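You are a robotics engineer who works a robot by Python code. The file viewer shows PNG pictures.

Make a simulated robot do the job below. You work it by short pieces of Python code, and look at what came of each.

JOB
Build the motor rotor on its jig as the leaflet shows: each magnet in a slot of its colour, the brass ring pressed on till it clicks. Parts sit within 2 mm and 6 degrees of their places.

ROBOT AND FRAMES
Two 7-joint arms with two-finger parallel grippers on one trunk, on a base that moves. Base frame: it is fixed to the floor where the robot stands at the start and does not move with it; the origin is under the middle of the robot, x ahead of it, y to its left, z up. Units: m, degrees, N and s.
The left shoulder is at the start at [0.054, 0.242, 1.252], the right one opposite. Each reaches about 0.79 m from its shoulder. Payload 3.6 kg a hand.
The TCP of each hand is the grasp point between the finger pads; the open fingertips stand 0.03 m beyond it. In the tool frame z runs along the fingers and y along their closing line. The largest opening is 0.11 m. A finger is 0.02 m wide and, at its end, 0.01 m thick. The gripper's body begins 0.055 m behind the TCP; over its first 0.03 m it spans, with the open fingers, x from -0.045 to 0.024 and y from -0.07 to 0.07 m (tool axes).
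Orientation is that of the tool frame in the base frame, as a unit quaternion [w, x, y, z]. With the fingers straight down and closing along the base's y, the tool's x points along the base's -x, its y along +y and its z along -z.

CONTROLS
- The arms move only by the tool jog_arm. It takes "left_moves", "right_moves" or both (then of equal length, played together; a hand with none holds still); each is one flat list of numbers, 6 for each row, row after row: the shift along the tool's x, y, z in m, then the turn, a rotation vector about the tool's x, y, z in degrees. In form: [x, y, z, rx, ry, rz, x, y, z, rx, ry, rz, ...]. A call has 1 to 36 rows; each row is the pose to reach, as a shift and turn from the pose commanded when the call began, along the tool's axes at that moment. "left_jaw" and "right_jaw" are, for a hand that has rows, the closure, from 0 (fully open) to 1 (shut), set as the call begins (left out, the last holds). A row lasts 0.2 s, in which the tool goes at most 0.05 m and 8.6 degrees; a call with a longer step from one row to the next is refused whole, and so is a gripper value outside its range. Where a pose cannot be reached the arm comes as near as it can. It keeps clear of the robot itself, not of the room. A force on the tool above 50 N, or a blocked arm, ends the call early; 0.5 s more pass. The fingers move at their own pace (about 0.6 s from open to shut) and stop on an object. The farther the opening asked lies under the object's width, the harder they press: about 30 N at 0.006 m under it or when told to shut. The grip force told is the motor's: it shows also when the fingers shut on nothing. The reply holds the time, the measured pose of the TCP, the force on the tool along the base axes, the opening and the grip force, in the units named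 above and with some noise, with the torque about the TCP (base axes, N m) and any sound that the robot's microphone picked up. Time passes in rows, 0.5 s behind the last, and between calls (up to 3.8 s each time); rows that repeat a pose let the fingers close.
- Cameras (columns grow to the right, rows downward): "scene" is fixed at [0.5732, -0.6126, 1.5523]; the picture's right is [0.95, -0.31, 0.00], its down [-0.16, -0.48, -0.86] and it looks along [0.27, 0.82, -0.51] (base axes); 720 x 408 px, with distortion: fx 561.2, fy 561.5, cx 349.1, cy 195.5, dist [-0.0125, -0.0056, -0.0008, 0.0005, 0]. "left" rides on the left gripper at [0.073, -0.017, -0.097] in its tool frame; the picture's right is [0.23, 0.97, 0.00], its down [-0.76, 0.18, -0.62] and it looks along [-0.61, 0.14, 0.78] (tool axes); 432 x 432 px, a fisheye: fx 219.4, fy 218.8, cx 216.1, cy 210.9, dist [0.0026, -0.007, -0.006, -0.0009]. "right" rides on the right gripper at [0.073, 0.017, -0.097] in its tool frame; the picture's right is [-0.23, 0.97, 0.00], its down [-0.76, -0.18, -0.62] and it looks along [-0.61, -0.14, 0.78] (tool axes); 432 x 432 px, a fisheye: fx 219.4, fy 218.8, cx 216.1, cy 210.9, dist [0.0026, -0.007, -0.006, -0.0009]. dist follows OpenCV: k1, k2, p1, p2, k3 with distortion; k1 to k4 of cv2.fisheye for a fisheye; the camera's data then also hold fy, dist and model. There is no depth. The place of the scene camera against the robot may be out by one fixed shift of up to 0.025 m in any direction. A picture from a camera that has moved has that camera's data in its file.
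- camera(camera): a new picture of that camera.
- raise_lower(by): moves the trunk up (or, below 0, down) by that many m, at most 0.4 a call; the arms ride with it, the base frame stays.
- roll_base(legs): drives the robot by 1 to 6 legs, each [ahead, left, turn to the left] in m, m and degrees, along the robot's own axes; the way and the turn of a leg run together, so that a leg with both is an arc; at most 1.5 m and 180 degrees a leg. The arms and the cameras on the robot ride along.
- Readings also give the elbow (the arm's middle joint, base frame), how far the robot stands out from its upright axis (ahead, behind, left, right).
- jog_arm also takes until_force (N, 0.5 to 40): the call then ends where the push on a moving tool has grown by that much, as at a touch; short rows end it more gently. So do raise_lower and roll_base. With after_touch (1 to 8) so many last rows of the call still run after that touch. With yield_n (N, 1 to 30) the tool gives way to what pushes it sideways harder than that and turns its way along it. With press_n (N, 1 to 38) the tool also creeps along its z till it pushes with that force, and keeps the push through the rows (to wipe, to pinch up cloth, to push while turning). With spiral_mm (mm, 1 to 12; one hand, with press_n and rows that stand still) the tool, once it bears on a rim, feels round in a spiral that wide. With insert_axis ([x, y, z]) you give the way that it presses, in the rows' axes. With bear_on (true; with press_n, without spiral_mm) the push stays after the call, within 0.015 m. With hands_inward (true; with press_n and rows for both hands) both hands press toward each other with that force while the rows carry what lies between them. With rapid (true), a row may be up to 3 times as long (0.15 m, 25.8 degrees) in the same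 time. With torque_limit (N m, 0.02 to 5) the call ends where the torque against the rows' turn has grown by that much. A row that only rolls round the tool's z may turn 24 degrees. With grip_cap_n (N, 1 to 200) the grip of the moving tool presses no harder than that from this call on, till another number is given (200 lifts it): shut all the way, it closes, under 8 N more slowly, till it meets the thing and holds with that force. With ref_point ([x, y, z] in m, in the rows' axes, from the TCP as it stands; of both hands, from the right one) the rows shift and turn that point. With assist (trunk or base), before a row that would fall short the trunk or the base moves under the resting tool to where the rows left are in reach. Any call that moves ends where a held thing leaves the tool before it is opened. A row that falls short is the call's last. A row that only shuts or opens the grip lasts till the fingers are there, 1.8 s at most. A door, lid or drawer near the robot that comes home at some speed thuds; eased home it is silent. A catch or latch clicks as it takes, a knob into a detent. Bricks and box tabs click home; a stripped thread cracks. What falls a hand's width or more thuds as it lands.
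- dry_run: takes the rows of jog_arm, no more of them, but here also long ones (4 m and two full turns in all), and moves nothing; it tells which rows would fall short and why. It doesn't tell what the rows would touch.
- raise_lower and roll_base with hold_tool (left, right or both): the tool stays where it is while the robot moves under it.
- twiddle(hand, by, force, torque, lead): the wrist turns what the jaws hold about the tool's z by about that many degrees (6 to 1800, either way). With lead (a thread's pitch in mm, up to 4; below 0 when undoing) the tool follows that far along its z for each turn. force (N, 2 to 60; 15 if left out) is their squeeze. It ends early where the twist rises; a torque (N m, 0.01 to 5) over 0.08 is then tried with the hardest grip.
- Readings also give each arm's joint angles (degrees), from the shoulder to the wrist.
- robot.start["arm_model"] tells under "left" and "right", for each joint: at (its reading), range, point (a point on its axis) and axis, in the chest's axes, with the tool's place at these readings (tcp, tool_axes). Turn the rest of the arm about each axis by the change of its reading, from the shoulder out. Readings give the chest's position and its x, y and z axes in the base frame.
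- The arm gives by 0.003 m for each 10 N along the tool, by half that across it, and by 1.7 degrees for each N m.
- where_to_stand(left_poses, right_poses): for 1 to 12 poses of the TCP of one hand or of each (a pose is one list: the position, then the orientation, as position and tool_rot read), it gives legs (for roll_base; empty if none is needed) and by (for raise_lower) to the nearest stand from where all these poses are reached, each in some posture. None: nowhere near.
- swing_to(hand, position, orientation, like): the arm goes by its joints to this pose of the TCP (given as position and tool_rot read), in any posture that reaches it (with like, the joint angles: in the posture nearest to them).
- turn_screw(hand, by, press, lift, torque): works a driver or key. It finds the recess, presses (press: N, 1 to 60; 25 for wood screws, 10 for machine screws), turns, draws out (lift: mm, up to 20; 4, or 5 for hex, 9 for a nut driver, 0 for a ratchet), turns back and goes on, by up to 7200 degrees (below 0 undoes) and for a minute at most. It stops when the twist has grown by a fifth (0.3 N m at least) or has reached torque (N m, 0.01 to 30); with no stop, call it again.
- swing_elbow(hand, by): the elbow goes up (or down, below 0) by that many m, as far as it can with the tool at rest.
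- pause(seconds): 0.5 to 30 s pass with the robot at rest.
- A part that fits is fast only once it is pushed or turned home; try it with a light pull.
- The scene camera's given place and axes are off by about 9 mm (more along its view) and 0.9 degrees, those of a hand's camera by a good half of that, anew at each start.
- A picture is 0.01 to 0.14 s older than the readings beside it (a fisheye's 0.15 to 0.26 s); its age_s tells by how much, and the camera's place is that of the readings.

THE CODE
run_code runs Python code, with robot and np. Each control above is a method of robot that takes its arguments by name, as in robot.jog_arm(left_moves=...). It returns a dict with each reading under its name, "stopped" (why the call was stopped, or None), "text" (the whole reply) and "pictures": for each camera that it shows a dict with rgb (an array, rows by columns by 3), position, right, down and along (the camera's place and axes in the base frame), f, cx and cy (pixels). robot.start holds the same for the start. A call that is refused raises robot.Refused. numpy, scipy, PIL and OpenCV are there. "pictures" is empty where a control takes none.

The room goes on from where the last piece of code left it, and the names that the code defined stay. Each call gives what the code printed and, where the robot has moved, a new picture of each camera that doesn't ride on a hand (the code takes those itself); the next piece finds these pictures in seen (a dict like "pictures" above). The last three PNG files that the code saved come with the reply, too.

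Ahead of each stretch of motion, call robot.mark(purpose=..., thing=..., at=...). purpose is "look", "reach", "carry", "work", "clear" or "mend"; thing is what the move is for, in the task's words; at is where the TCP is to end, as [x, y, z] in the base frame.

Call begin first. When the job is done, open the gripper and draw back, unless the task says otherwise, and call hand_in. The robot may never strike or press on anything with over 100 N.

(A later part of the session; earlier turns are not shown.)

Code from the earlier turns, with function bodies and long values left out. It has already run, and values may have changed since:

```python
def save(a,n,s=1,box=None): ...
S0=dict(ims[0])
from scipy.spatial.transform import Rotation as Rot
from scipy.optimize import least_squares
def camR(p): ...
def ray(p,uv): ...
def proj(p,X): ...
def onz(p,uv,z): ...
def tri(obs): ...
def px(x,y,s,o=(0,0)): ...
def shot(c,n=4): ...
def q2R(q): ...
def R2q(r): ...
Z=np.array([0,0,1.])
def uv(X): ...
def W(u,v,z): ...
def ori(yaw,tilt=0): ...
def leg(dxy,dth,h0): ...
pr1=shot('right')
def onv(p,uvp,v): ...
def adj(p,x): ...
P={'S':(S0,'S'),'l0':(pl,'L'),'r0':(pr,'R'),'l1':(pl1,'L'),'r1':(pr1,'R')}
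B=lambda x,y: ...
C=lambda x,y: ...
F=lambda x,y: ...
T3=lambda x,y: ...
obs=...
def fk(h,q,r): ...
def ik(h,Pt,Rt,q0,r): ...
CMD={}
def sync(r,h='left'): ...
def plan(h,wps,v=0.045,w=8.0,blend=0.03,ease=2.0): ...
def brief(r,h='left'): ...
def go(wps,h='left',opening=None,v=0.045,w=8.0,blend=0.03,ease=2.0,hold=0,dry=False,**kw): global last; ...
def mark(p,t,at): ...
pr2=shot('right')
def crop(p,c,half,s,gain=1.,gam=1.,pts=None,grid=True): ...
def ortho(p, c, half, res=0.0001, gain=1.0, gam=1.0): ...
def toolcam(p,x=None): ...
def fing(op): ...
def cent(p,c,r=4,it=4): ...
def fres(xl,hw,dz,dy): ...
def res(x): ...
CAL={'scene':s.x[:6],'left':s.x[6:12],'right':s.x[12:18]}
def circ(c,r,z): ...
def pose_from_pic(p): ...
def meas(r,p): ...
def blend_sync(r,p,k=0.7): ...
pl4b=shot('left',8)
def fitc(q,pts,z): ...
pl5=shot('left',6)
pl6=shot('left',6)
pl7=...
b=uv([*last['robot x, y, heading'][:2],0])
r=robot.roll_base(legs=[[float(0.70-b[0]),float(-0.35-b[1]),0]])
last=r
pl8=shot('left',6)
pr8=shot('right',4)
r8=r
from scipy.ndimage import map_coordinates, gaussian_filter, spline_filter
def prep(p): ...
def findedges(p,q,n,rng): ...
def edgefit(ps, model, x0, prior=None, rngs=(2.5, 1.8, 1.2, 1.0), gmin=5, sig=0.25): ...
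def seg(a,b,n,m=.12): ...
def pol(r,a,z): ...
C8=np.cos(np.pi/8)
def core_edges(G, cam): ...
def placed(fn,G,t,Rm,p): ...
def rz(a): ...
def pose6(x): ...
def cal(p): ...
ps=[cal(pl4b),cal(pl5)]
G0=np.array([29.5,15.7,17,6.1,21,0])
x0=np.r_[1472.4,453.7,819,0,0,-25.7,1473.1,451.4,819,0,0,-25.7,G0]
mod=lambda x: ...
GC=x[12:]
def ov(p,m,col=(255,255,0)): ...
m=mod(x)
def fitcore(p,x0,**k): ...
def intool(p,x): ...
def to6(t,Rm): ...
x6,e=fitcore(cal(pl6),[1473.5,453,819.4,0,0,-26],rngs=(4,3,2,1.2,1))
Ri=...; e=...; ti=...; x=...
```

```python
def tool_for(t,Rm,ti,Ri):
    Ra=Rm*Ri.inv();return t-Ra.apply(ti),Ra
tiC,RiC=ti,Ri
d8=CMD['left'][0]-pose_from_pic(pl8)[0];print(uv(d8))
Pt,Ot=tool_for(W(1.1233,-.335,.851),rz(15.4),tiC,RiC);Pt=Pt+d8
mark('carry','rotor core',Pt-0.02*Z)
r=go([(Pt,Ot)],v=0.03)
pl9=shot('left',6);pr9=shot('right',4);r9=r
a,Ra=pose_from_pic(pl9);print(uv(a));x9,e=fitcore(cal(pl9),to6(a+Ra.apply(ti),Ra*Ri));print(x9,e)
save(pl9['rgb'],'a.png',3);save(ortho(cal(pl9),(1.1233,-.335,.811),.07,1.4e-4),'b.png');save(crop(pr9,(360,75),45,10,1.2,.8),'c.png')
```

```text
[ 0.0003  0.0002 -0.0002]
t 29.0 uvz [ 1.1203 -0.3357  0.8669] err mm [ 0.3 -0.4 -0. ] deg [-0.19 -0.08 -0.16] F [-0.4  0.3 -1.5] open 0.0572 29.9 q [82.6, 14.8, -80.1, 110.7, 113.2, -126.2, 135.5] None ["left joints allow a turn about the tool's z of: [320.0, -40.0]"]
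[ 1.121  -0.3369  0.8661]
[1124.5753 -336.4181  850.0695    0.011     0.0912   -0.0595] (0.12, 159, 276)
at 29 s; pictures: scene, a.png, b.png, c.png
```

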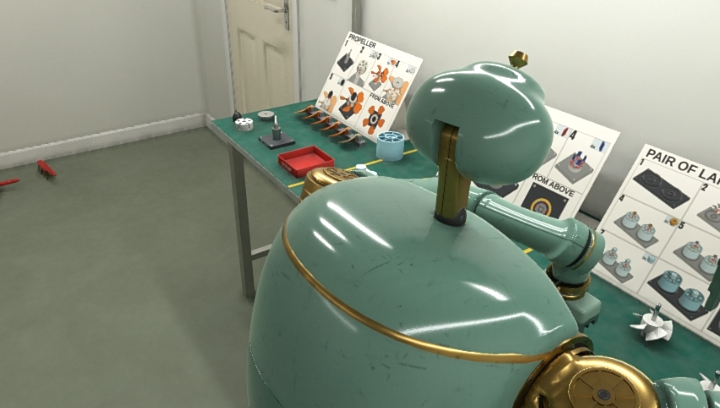

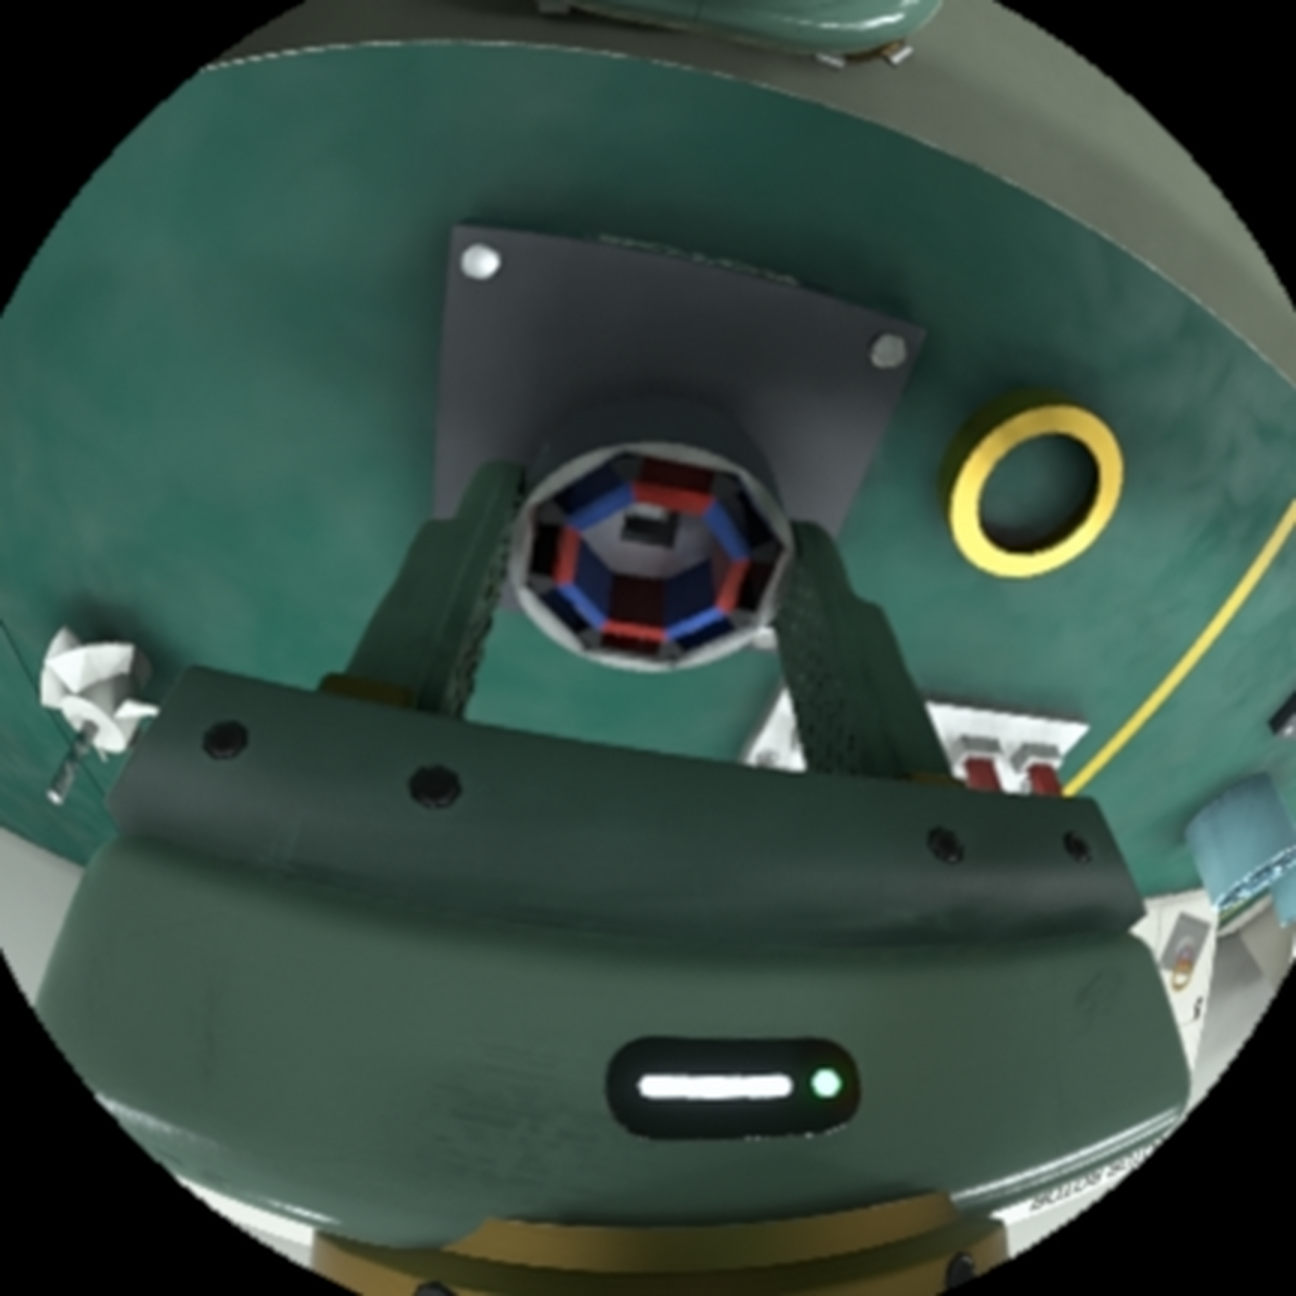

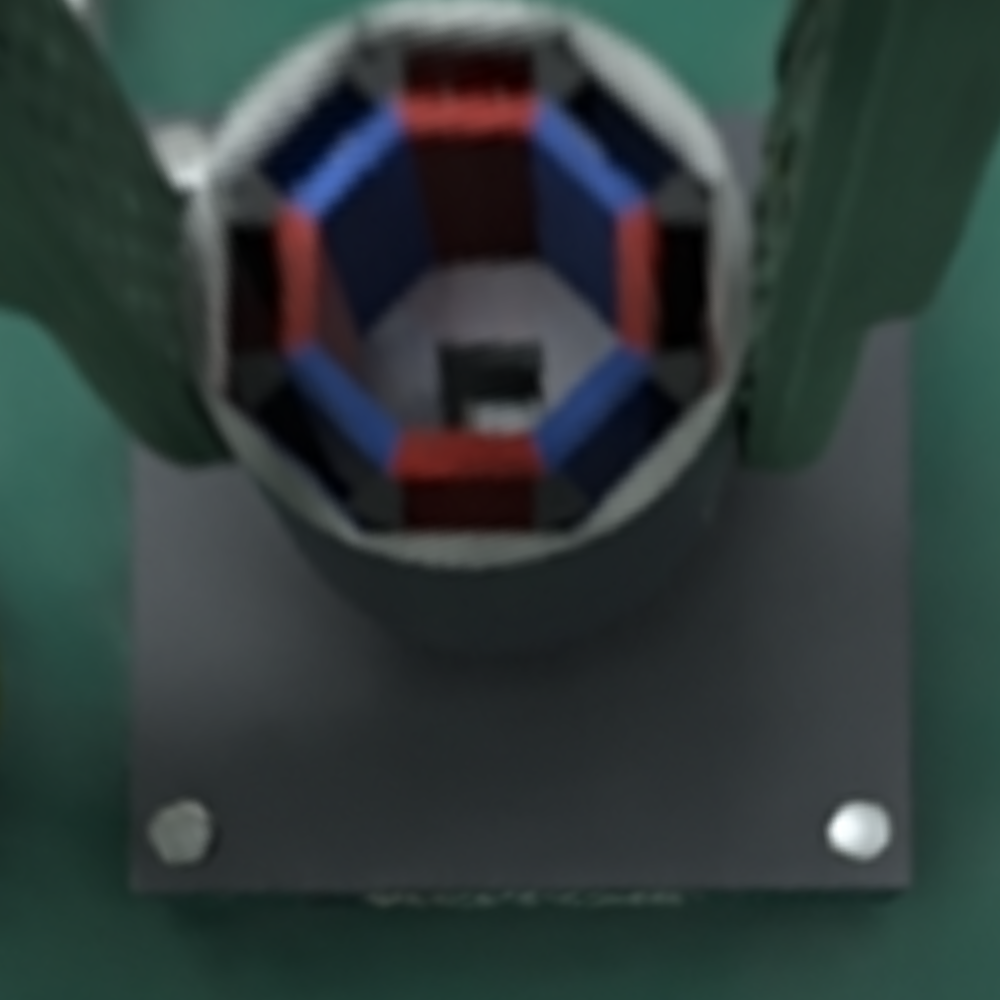

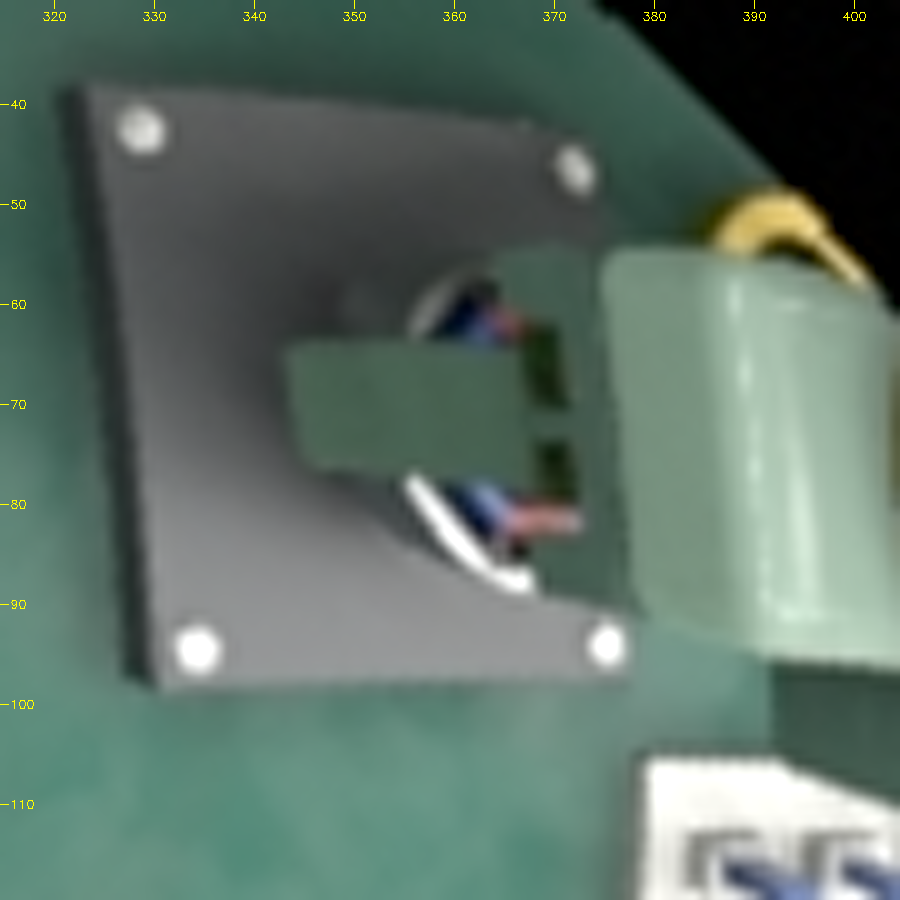

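```python
P0,O0=CMD['left'];Pa=P0+W(-.0002,-.0015,-.002)
r=go([(Pa,O0),(Pa-.021*Z,O0)],v=0.004,blend=.001,until_force=8)
pl10=shot('left',6);r10=r
a,Ra=pose_from_pic(pl10);print(uv(a));x10,e=fitcore(cal(pl10),to6(a+Ra.apply(ti),Ra*Ri));print(x10,e)
save(ortho(cal(pl10),(1.1233,-.335,.811),.07,1.4e-4,1.2,.8),'b.png')
```

```text
t 31.2 uvz [ 1.1206 -0.3369  0.8482] err mm [ 0.8 -0.1  4.3] deg [-0.09 -0.21 -0.15] F [-0.6  0.1 -0.7] open 0.0572 29.7 q [79.5, 14.6, -79.9, 109.8, 109.8, -126.1, 134.1] stopped in row 8 (left hand): the force on the tool changed by as much as was asked; the commanded pose now lies on the row's line, as far along as the tool got ["left joints allow a turn about the tool's z of: [320.0, -40.0]", "stopped in row 8 (left hand): the force on the tool changed by as much as was asked; the commanded pose now lies on the row's line, as far along as the tool got"]
[ 1.1213 -0.3376  0.8489]
[1124.9171 -337.0705  832.9922   -0.0561   -0.0419   -0.0049] (0.18, 151, 276)
at 31 s; pictures: scene, b.png
```

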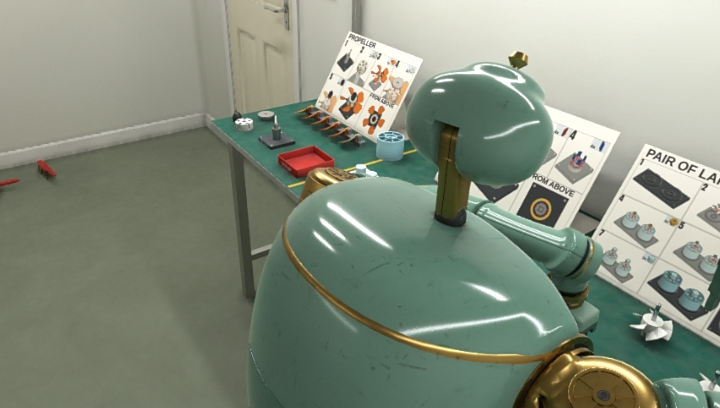

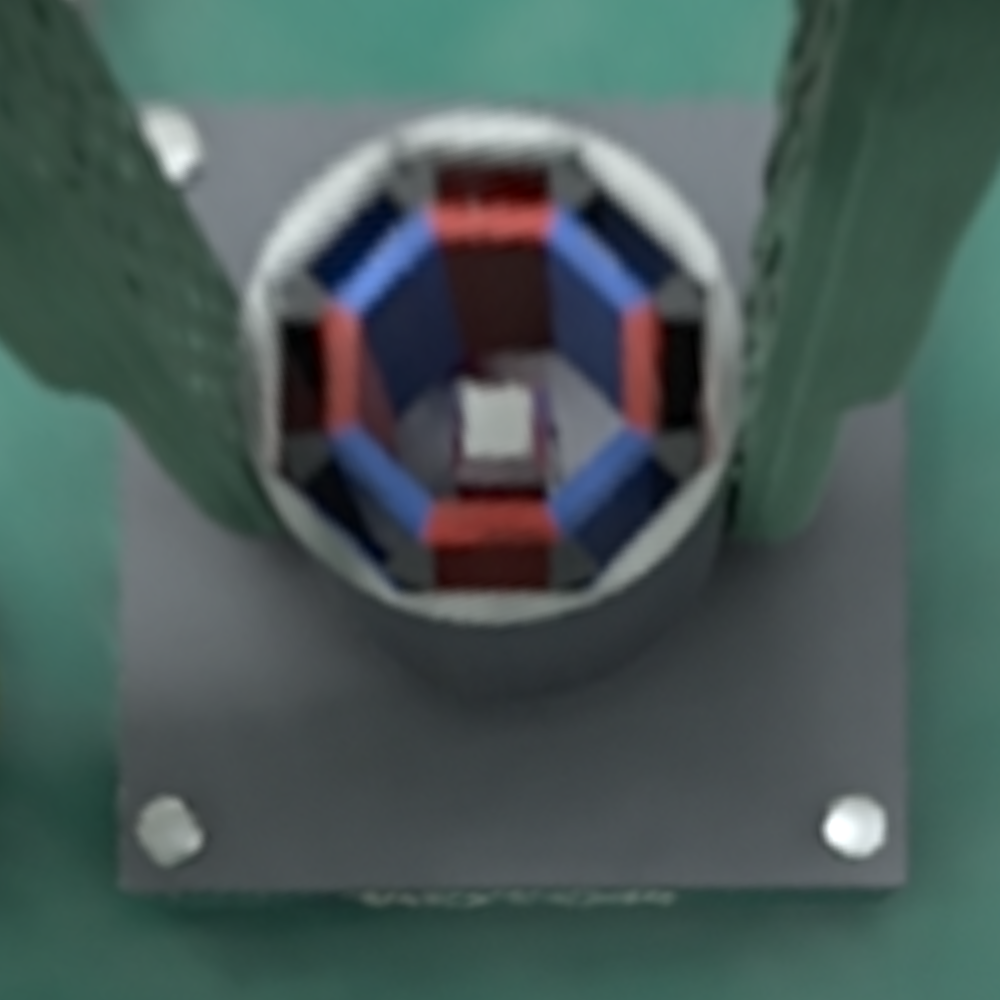

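```python
CMD['left']=(CMD['left'][0]*[1,1,0]+meas(r10,pl10)[0]*Z,O0)
mark('work','rotor core',CMD['left'][0])
r=robot.jog_arm(left_moves=[0.]*6*5,press_n=12,insert_axis=[float(k) for k in O0.inv().apply(-Z)]);last=r;brief(r)
pl11=shot('left',6);r11=r
a,Ra=pose_from_pic(pl11);print(uv(a));x11,e=fitcore(cal(pl11),to6(a+Ra.apply(ti),Ra*Ri));print(x11,e,intool(pl11,x11)[0]*1000)
for p in (pl9,pl10,pl11):
    q=cal(p);c=[cent(p,k,9) for k in proj(q,[W(1.077,-.2895,.812),W(1.077,-.3845,.812)])];print(c,np.linalg.norm(c[0]-c[1]))
```

```text
t 32.4 uvz [ 1.1205 -0.3369  0.8481] err mm [ 0.7 -0.1 -0.5] deg [-0.23 -0.3   0.07] F [ 0.2 -0.4 11.3] open 0.0572 29.8 q [79.4, 14.7, -79.9, 109.9, 109.5, -125.9, 134.1] None ["left joints allow a turn about the tool's z of: [320.0, -40.0]"]
[ 1.1208 -0.3371  0.849 ]
[1124.4182 -336.6175  833.0583   -0.2313   -0.1719    0.0442] (0.11, 155, 276) [-2.3285  0.4867 16.216 ]
[array([295.618, 116.898]), array([160.0259,  86.9812])] 138.85327794976132
[array([306.5798, 126.3333]), array([155.226 ,  92.2496])] 155.14411939559085
[array([307.2048, 127.022 ]), array([155.2286,  92.2849])] 155.89562142044392
at 32 s; pictures: scene
```

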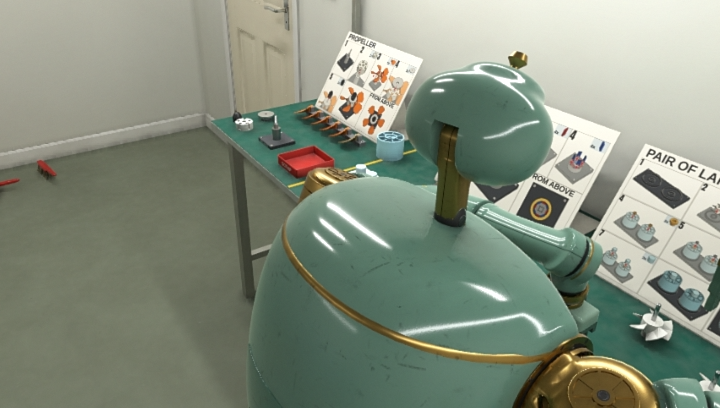

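```python
P.update({'l7':(pl7,'L'),'l8':(pl8,'L'),'l9':(pl9,'L'),'r8':(pr8,'R'),'l4':(pl4b,'L')})
for n,c in dict(j1=(819,263),j2=(543,201),j3=(508,440)).items(): obs[n]['l8']=cent(pl8,T3(*c),6)
obs['j1']['l9']=T3(888,351);obs['j2']['l9']=T3(480,262)
for n,c in dict(j1=(932,118),j2=(825,108),j3=(839,238),j4=(940,237)).items(): obs[n]['r8']=cent(pr8,F(*c),3.5)
for n,c in dict(lj2=(234,190),lj3=(829,84),lj4=(757,280)).items(): obs[n]['l7']=cent(pl7,F(*c),6)
obs['yend']['l4']=T3(759,650);obs['y1']['l8']=T3(1225,343);obs['rk1']['l8']=T3(1027,596);obs['rk1']['l9']=T3(1089,726)
names=list(obs)
x0=np.r_[np.zeros(18),np.concatenate([tri([(P[k][0],u_) for k,u_ in obs[n].items()])[0] for n in names]),.01,0,0]
s=least_squares(res,x0,loss='soft_l1');print(s.cost,s.x[:18].reshape(3,6),s.x[-3:])
CAL={'scene':s.x[:6],'left':s.x[6:12],'right':s.x[12:18]}
PT={n:uv(s.x[18+3*i:21+3*i]) for i,n in enumerate(names)}
for n in ('j1','j2','j3','j4','rk1','ring','y1'): print(n,PT[n])
calr=lambda p:adj(p,CAL['right'])
save(np.vstack([np.hstack([ortho(q,(1.235,-.195,.835),.08,2e-4) for q in (calr(pr1),calr(pr2))]),np.hstack([ortho(q,(1.235,-.195,.835),.08,2e-4) for q in (calr(pr8),cal(pl8))])]),'a.png')
save(np.hstack([crop(pl8,(315,215),30,14,1,.8),crop(S0,(580,138),30,14,1,1)]),'b.png')
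```

```text
49.45540900995505 [[ 0.0134 -0.0068 -0.0041  0.0129  0.0037 -0.0149]
 [ 0.0003  0.0029  0.0022 -0.0009 -0.0047  0.0053]
 [-0.0035  0.0008  0.0014 -0.0092  0.0031  0.0031]] [ 0.0096 -0.0002  0.0007]
j1 [ 1.0756 -0.2911  0.8149]
j2 [ 1.0759 -0.3839  0.8159]
j3 [ 1.1688 -0.3832  0.8152]
j4 [ 1.1683 -0.2903  0.8152]
rk1 [ 1.1951 -0.1217  0.8044]
ring [ 1.1006 -0.227   0.8104]
y1 [ 1.0247 -0.0819  0.7996]
at 32 s; pictures: a.png, b.png
```

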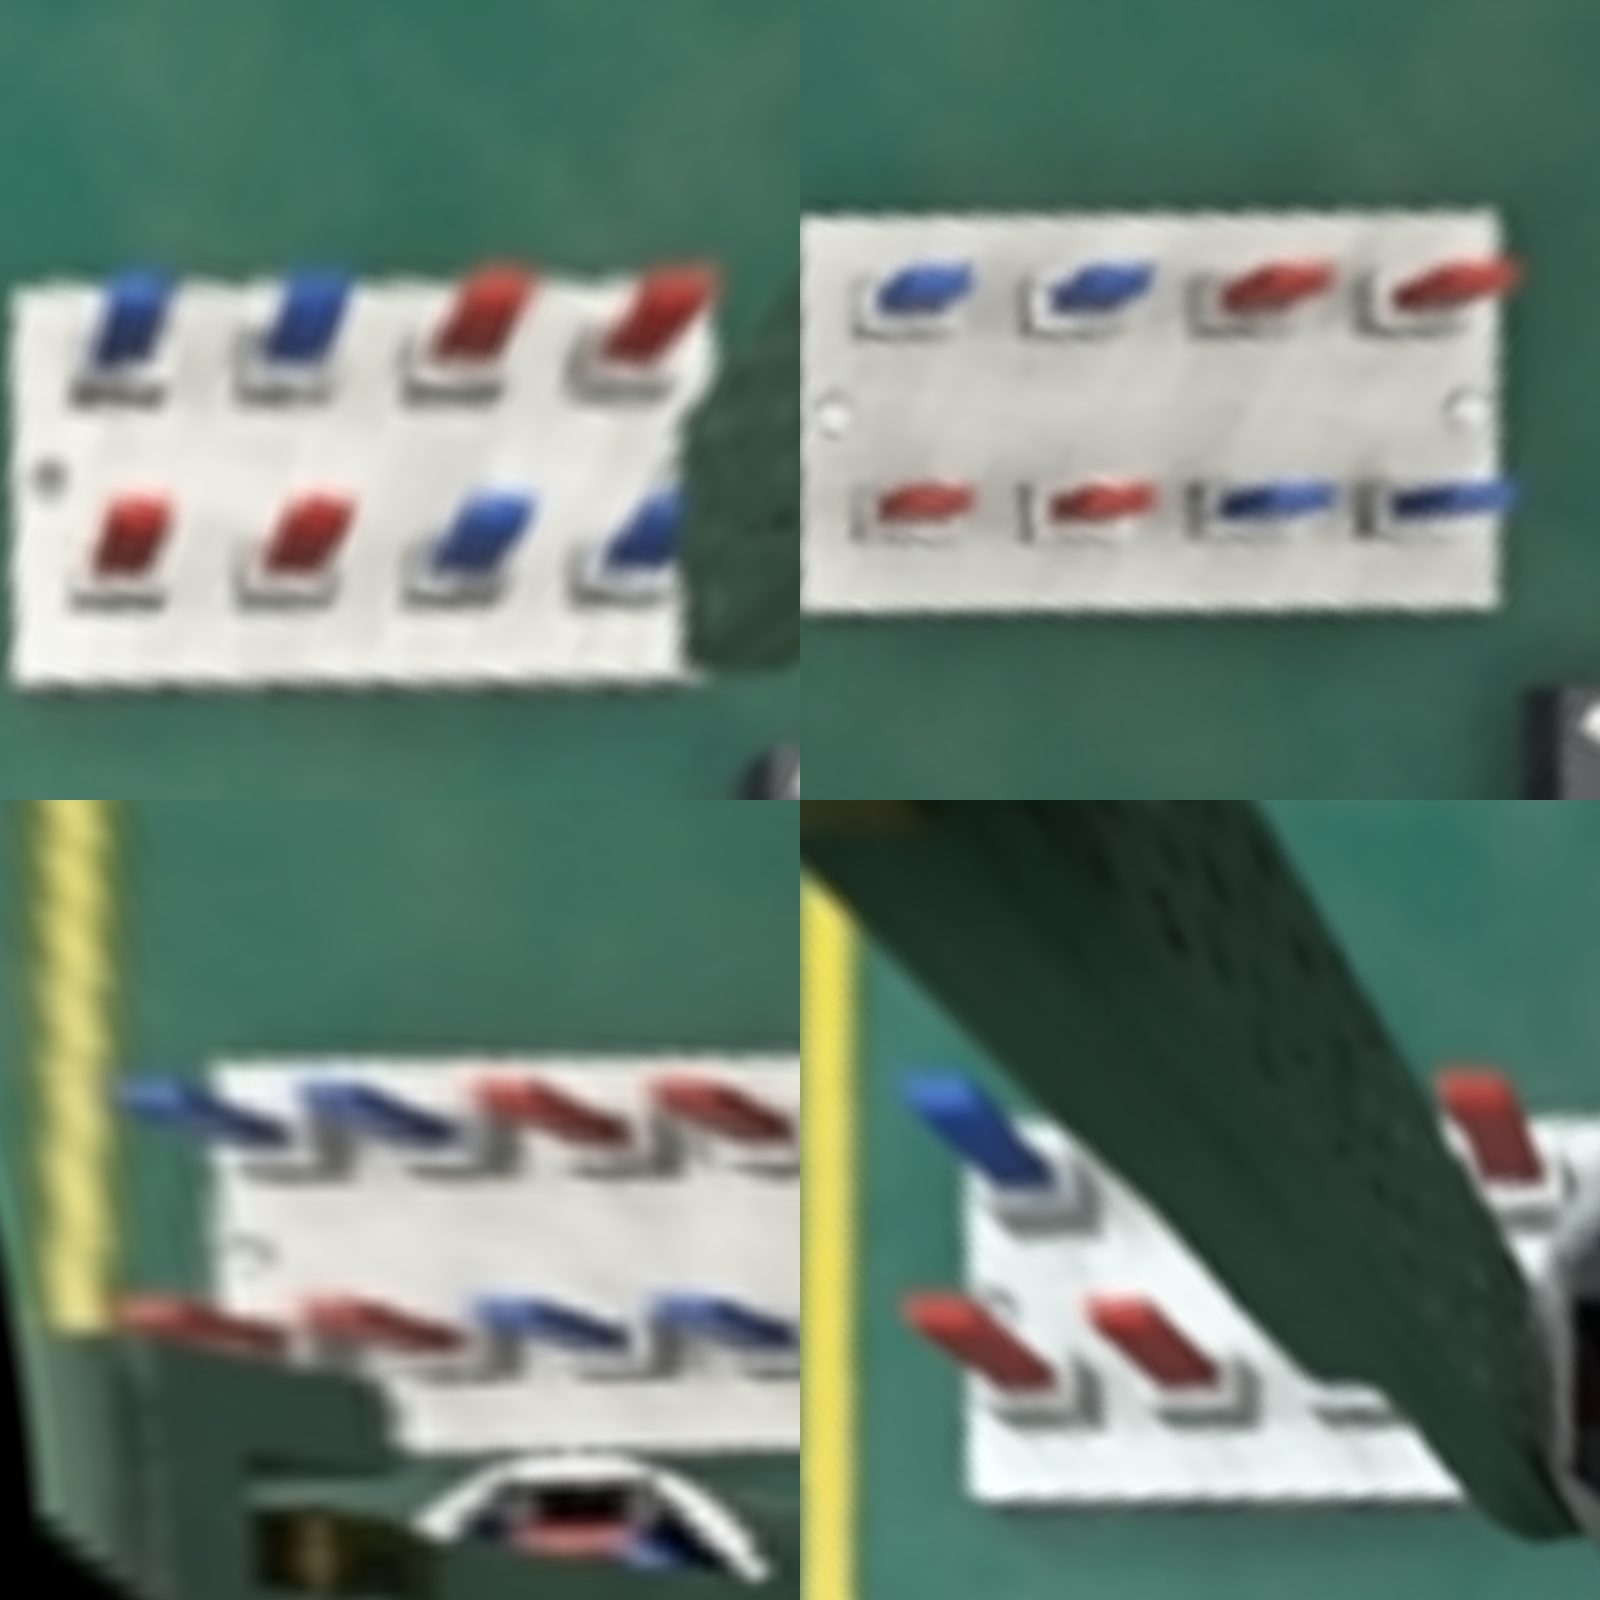

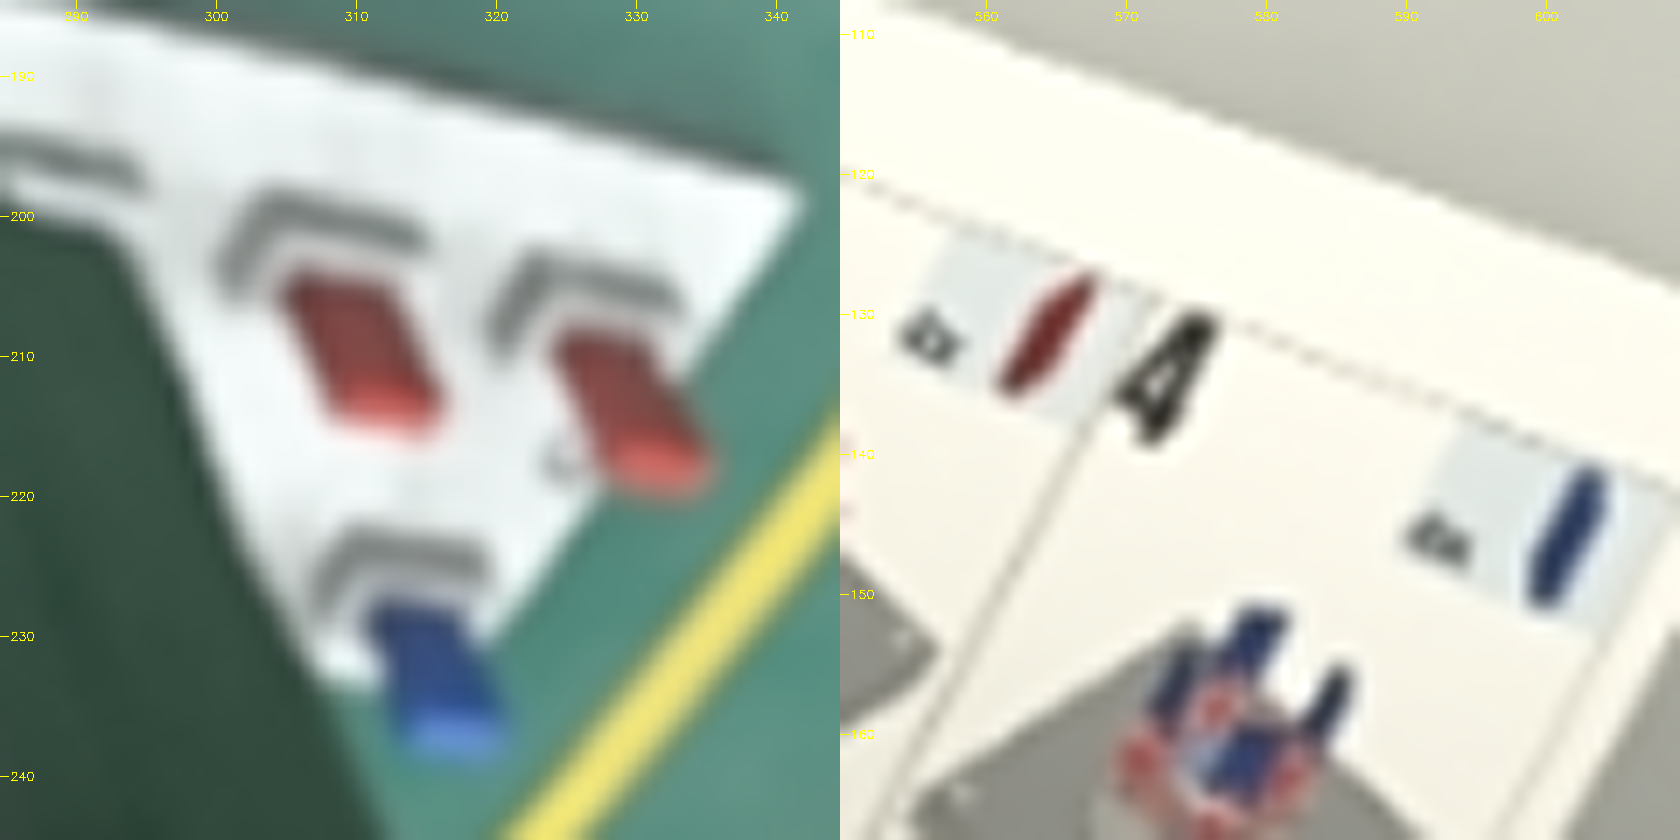

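```python
a=meas(r11,pl11)[0];P0,O0=CMD['left'];CMD['left']=(np.r_[(P0[:2]+a[:2])/2,a[2]],O0)
up=CMD['left'][0]+.028*Z
mark('clear','rotor core',up)
rows,end=plan('left',[(up,O0)],v=0.015)
rows=np.r_[np.zeros((2,6)),rows]
r=robot.jog_arm(left_moves=[float(k) for k in rows.ravel()],left_jaw=1-.072/.11);last=r;CMD['left']=end;brief(r)
pl12=shot('left',6);r12=r;CMD['left']=meas(r12,pl12)
x12,e=fitcore(cal(pl12),x11,rngs=(4,3,2,1.2,1));print(x12,e)
save(pl12['rgb'],'a.png',3)
if abs(x12[2]-833)<3:
    OP=ori(15.3-90);pre=W(1.259,-.250,.877)
    mark('reach','red magnet',pre-.02*Z)
    wp=[(W(1.17,-.31,.895),ori(15.3-30,3)),(pre,OP)]
    go(wp,dry=True,blend=.06)
    r=go(wp,blend=.06,opening=.022)
    pl13=shot('left',8);r13=r;print(uv(pose_from_pic(pl13)[0]));save(pl13['rgb'],'b.png',3)
```

```text
t 34.7 uvz [ 1.122  -0.3378  0.8733] err mm [ 1.8 -0.9 -3.3] deg [-0.06  0.02 -0.04] F [ 0.6 -0.3 -0.2] open 0.0722 0.0 q [83.9, 14.6, -80.2, 110.6, 114.5, -126.1, 135.8] None ["left joints allow a turn about the tool's z of: [320.0, -40.0]"]
[1125.7027 -336.8951  833.9558   -0.2135   -0.4978   -0.1796] (0.17, 156, 276)
13 every row is in reach
t 37.8 uvz [ 1.2576 -0.248   0.877 ] err mm [-1.4  2.   0. ] deg [ 0.18  0.14 -0.19] F [1.  0.6 0.2] open 0.022 0.1 q [76.5, 17.0, -58.6, 84.0, 114.5, -139.0, 18.2] None ["left joints allow a turn about the tool's z of: [200.0, -170.0]"]
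[ 1.2567 -0.2497  0.8768]
at 38 s; pictures: scene, a.png, b.png
```

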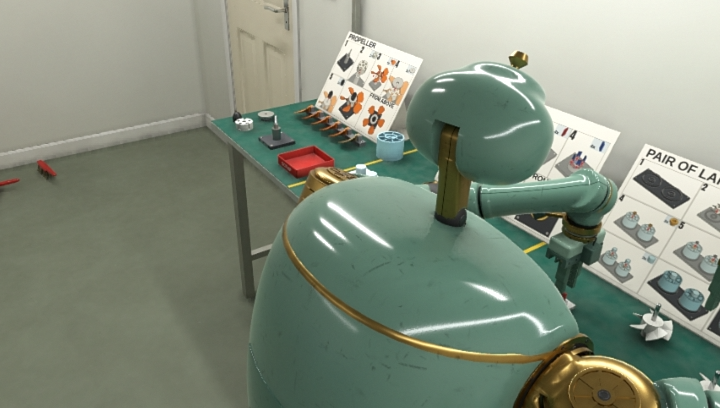

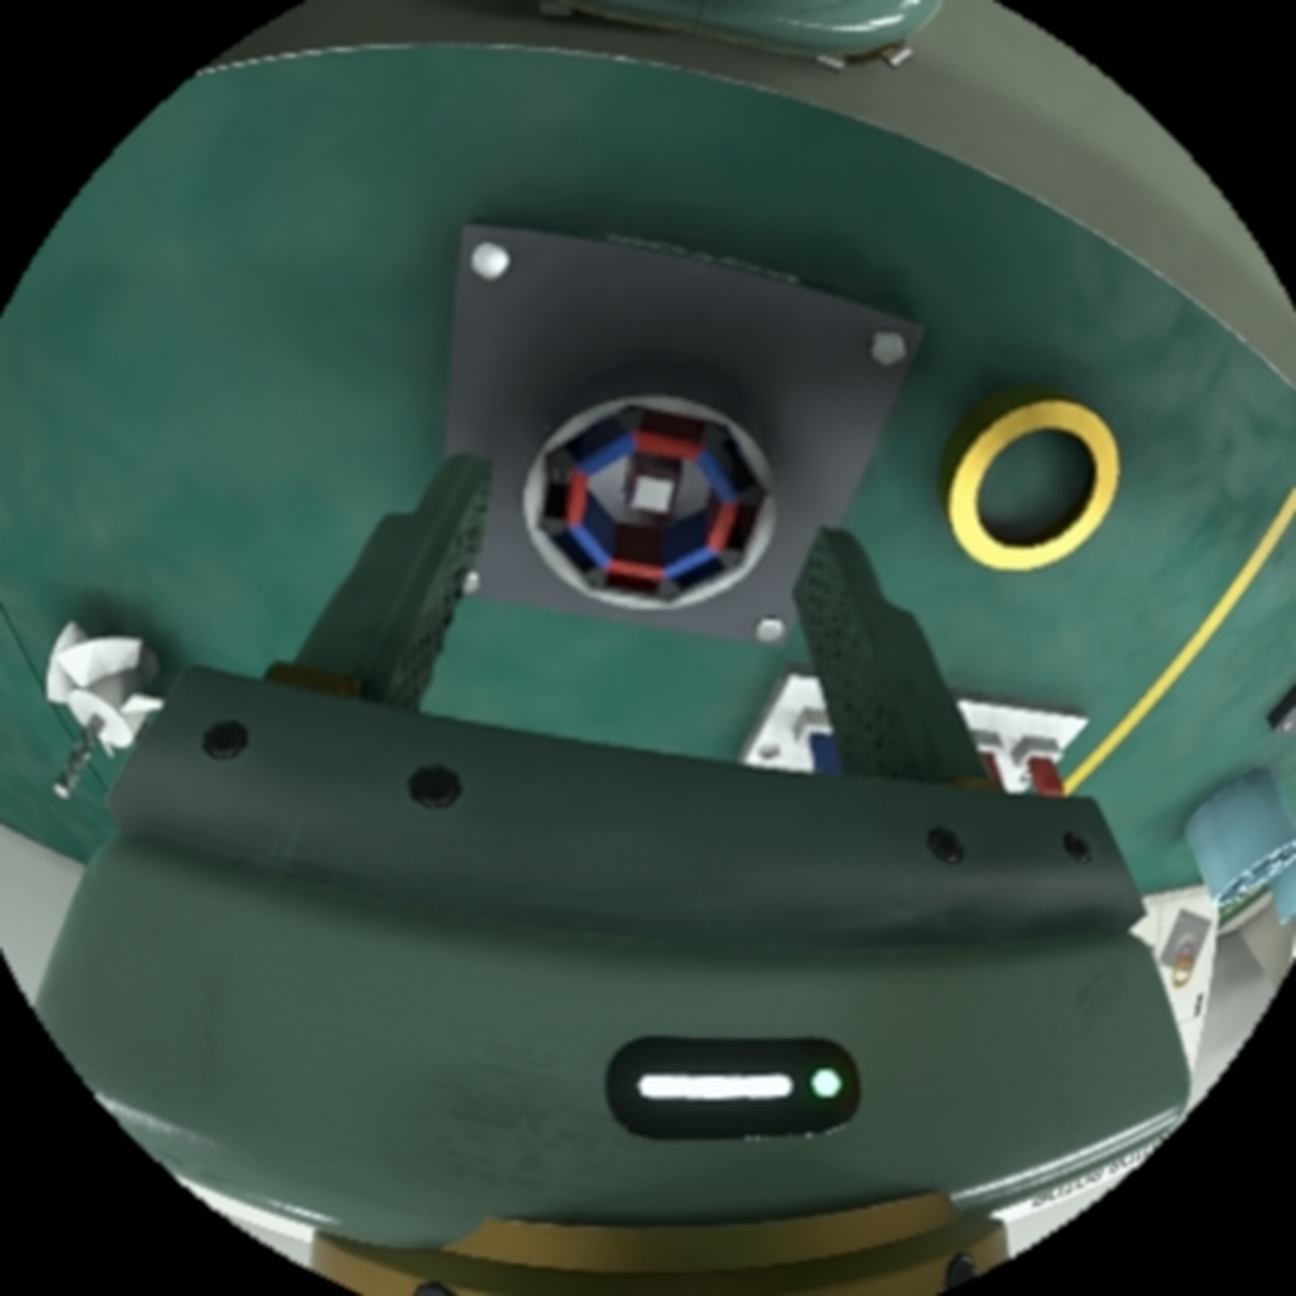

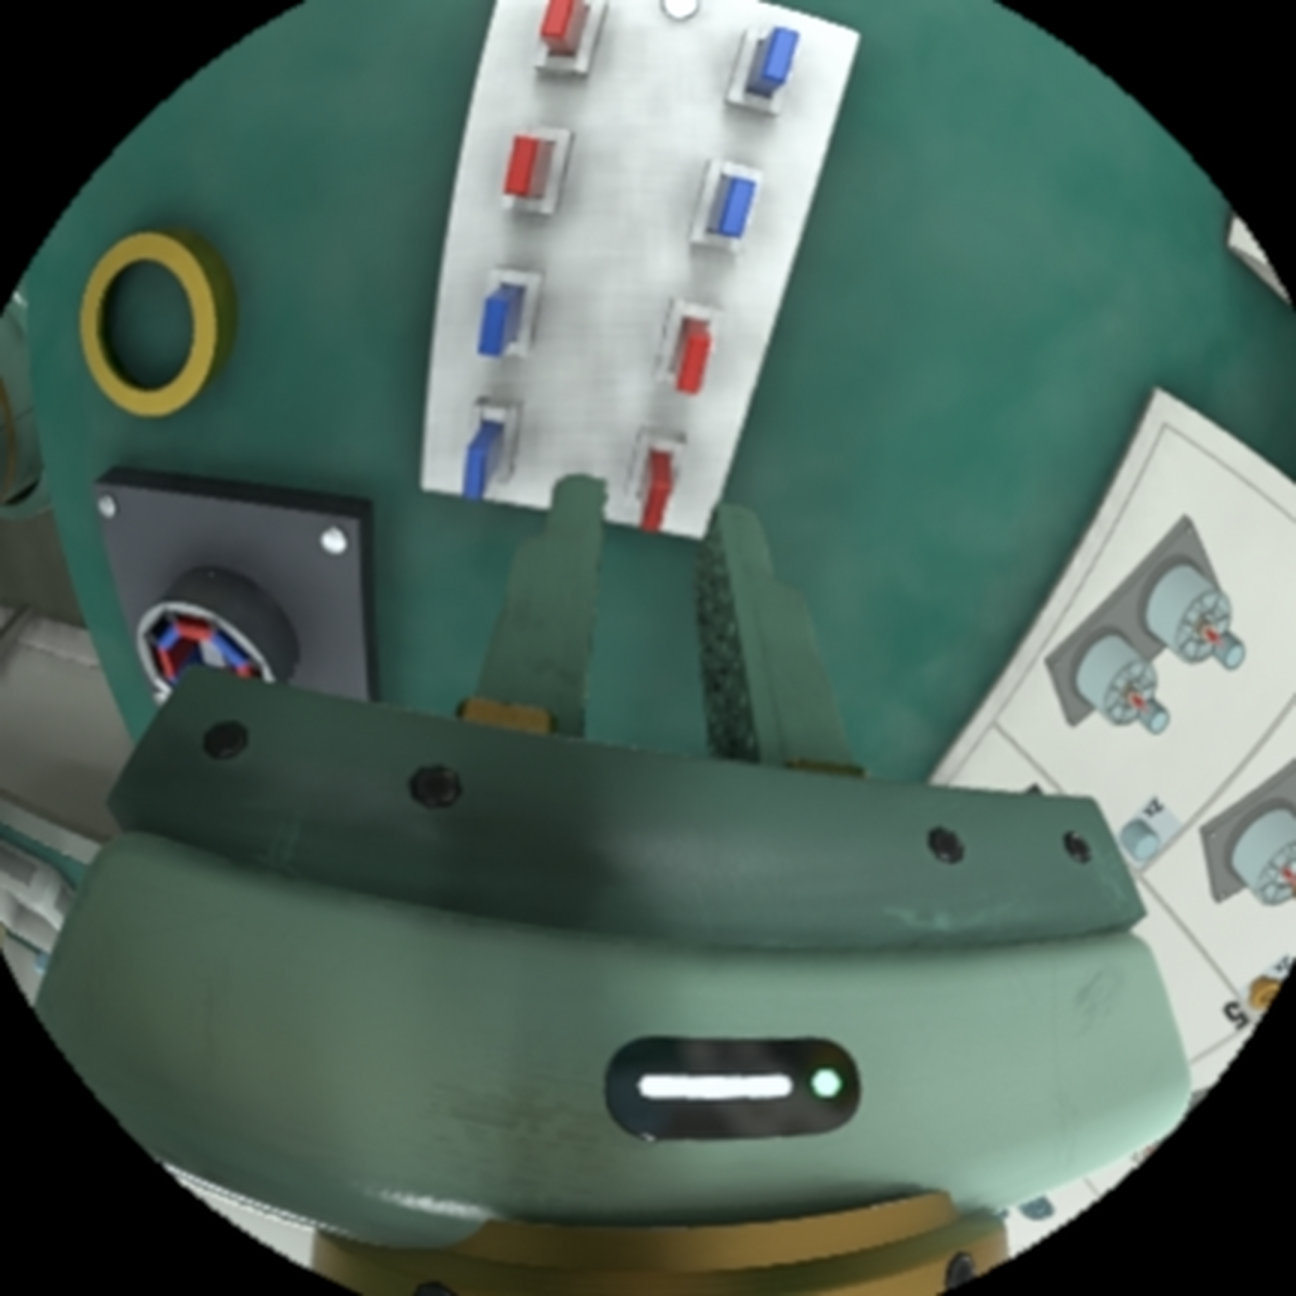

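```python
save(crop(pl13,(200,110),78,10,1,.9),'a.png')
save(ortho(cal(pl13),(1.2365,-.196,.835),.075,1e-4),'b.png')
pr13=shot('right',6)
save(np.hstack([crop(pl12,(345,160),40,10,1.5,.6),crop(pl13,(52,107),40,10,1.5,.6)]),'c.png')
```

```text
at 38 s; pictures: a.png, b.png, c.png
```

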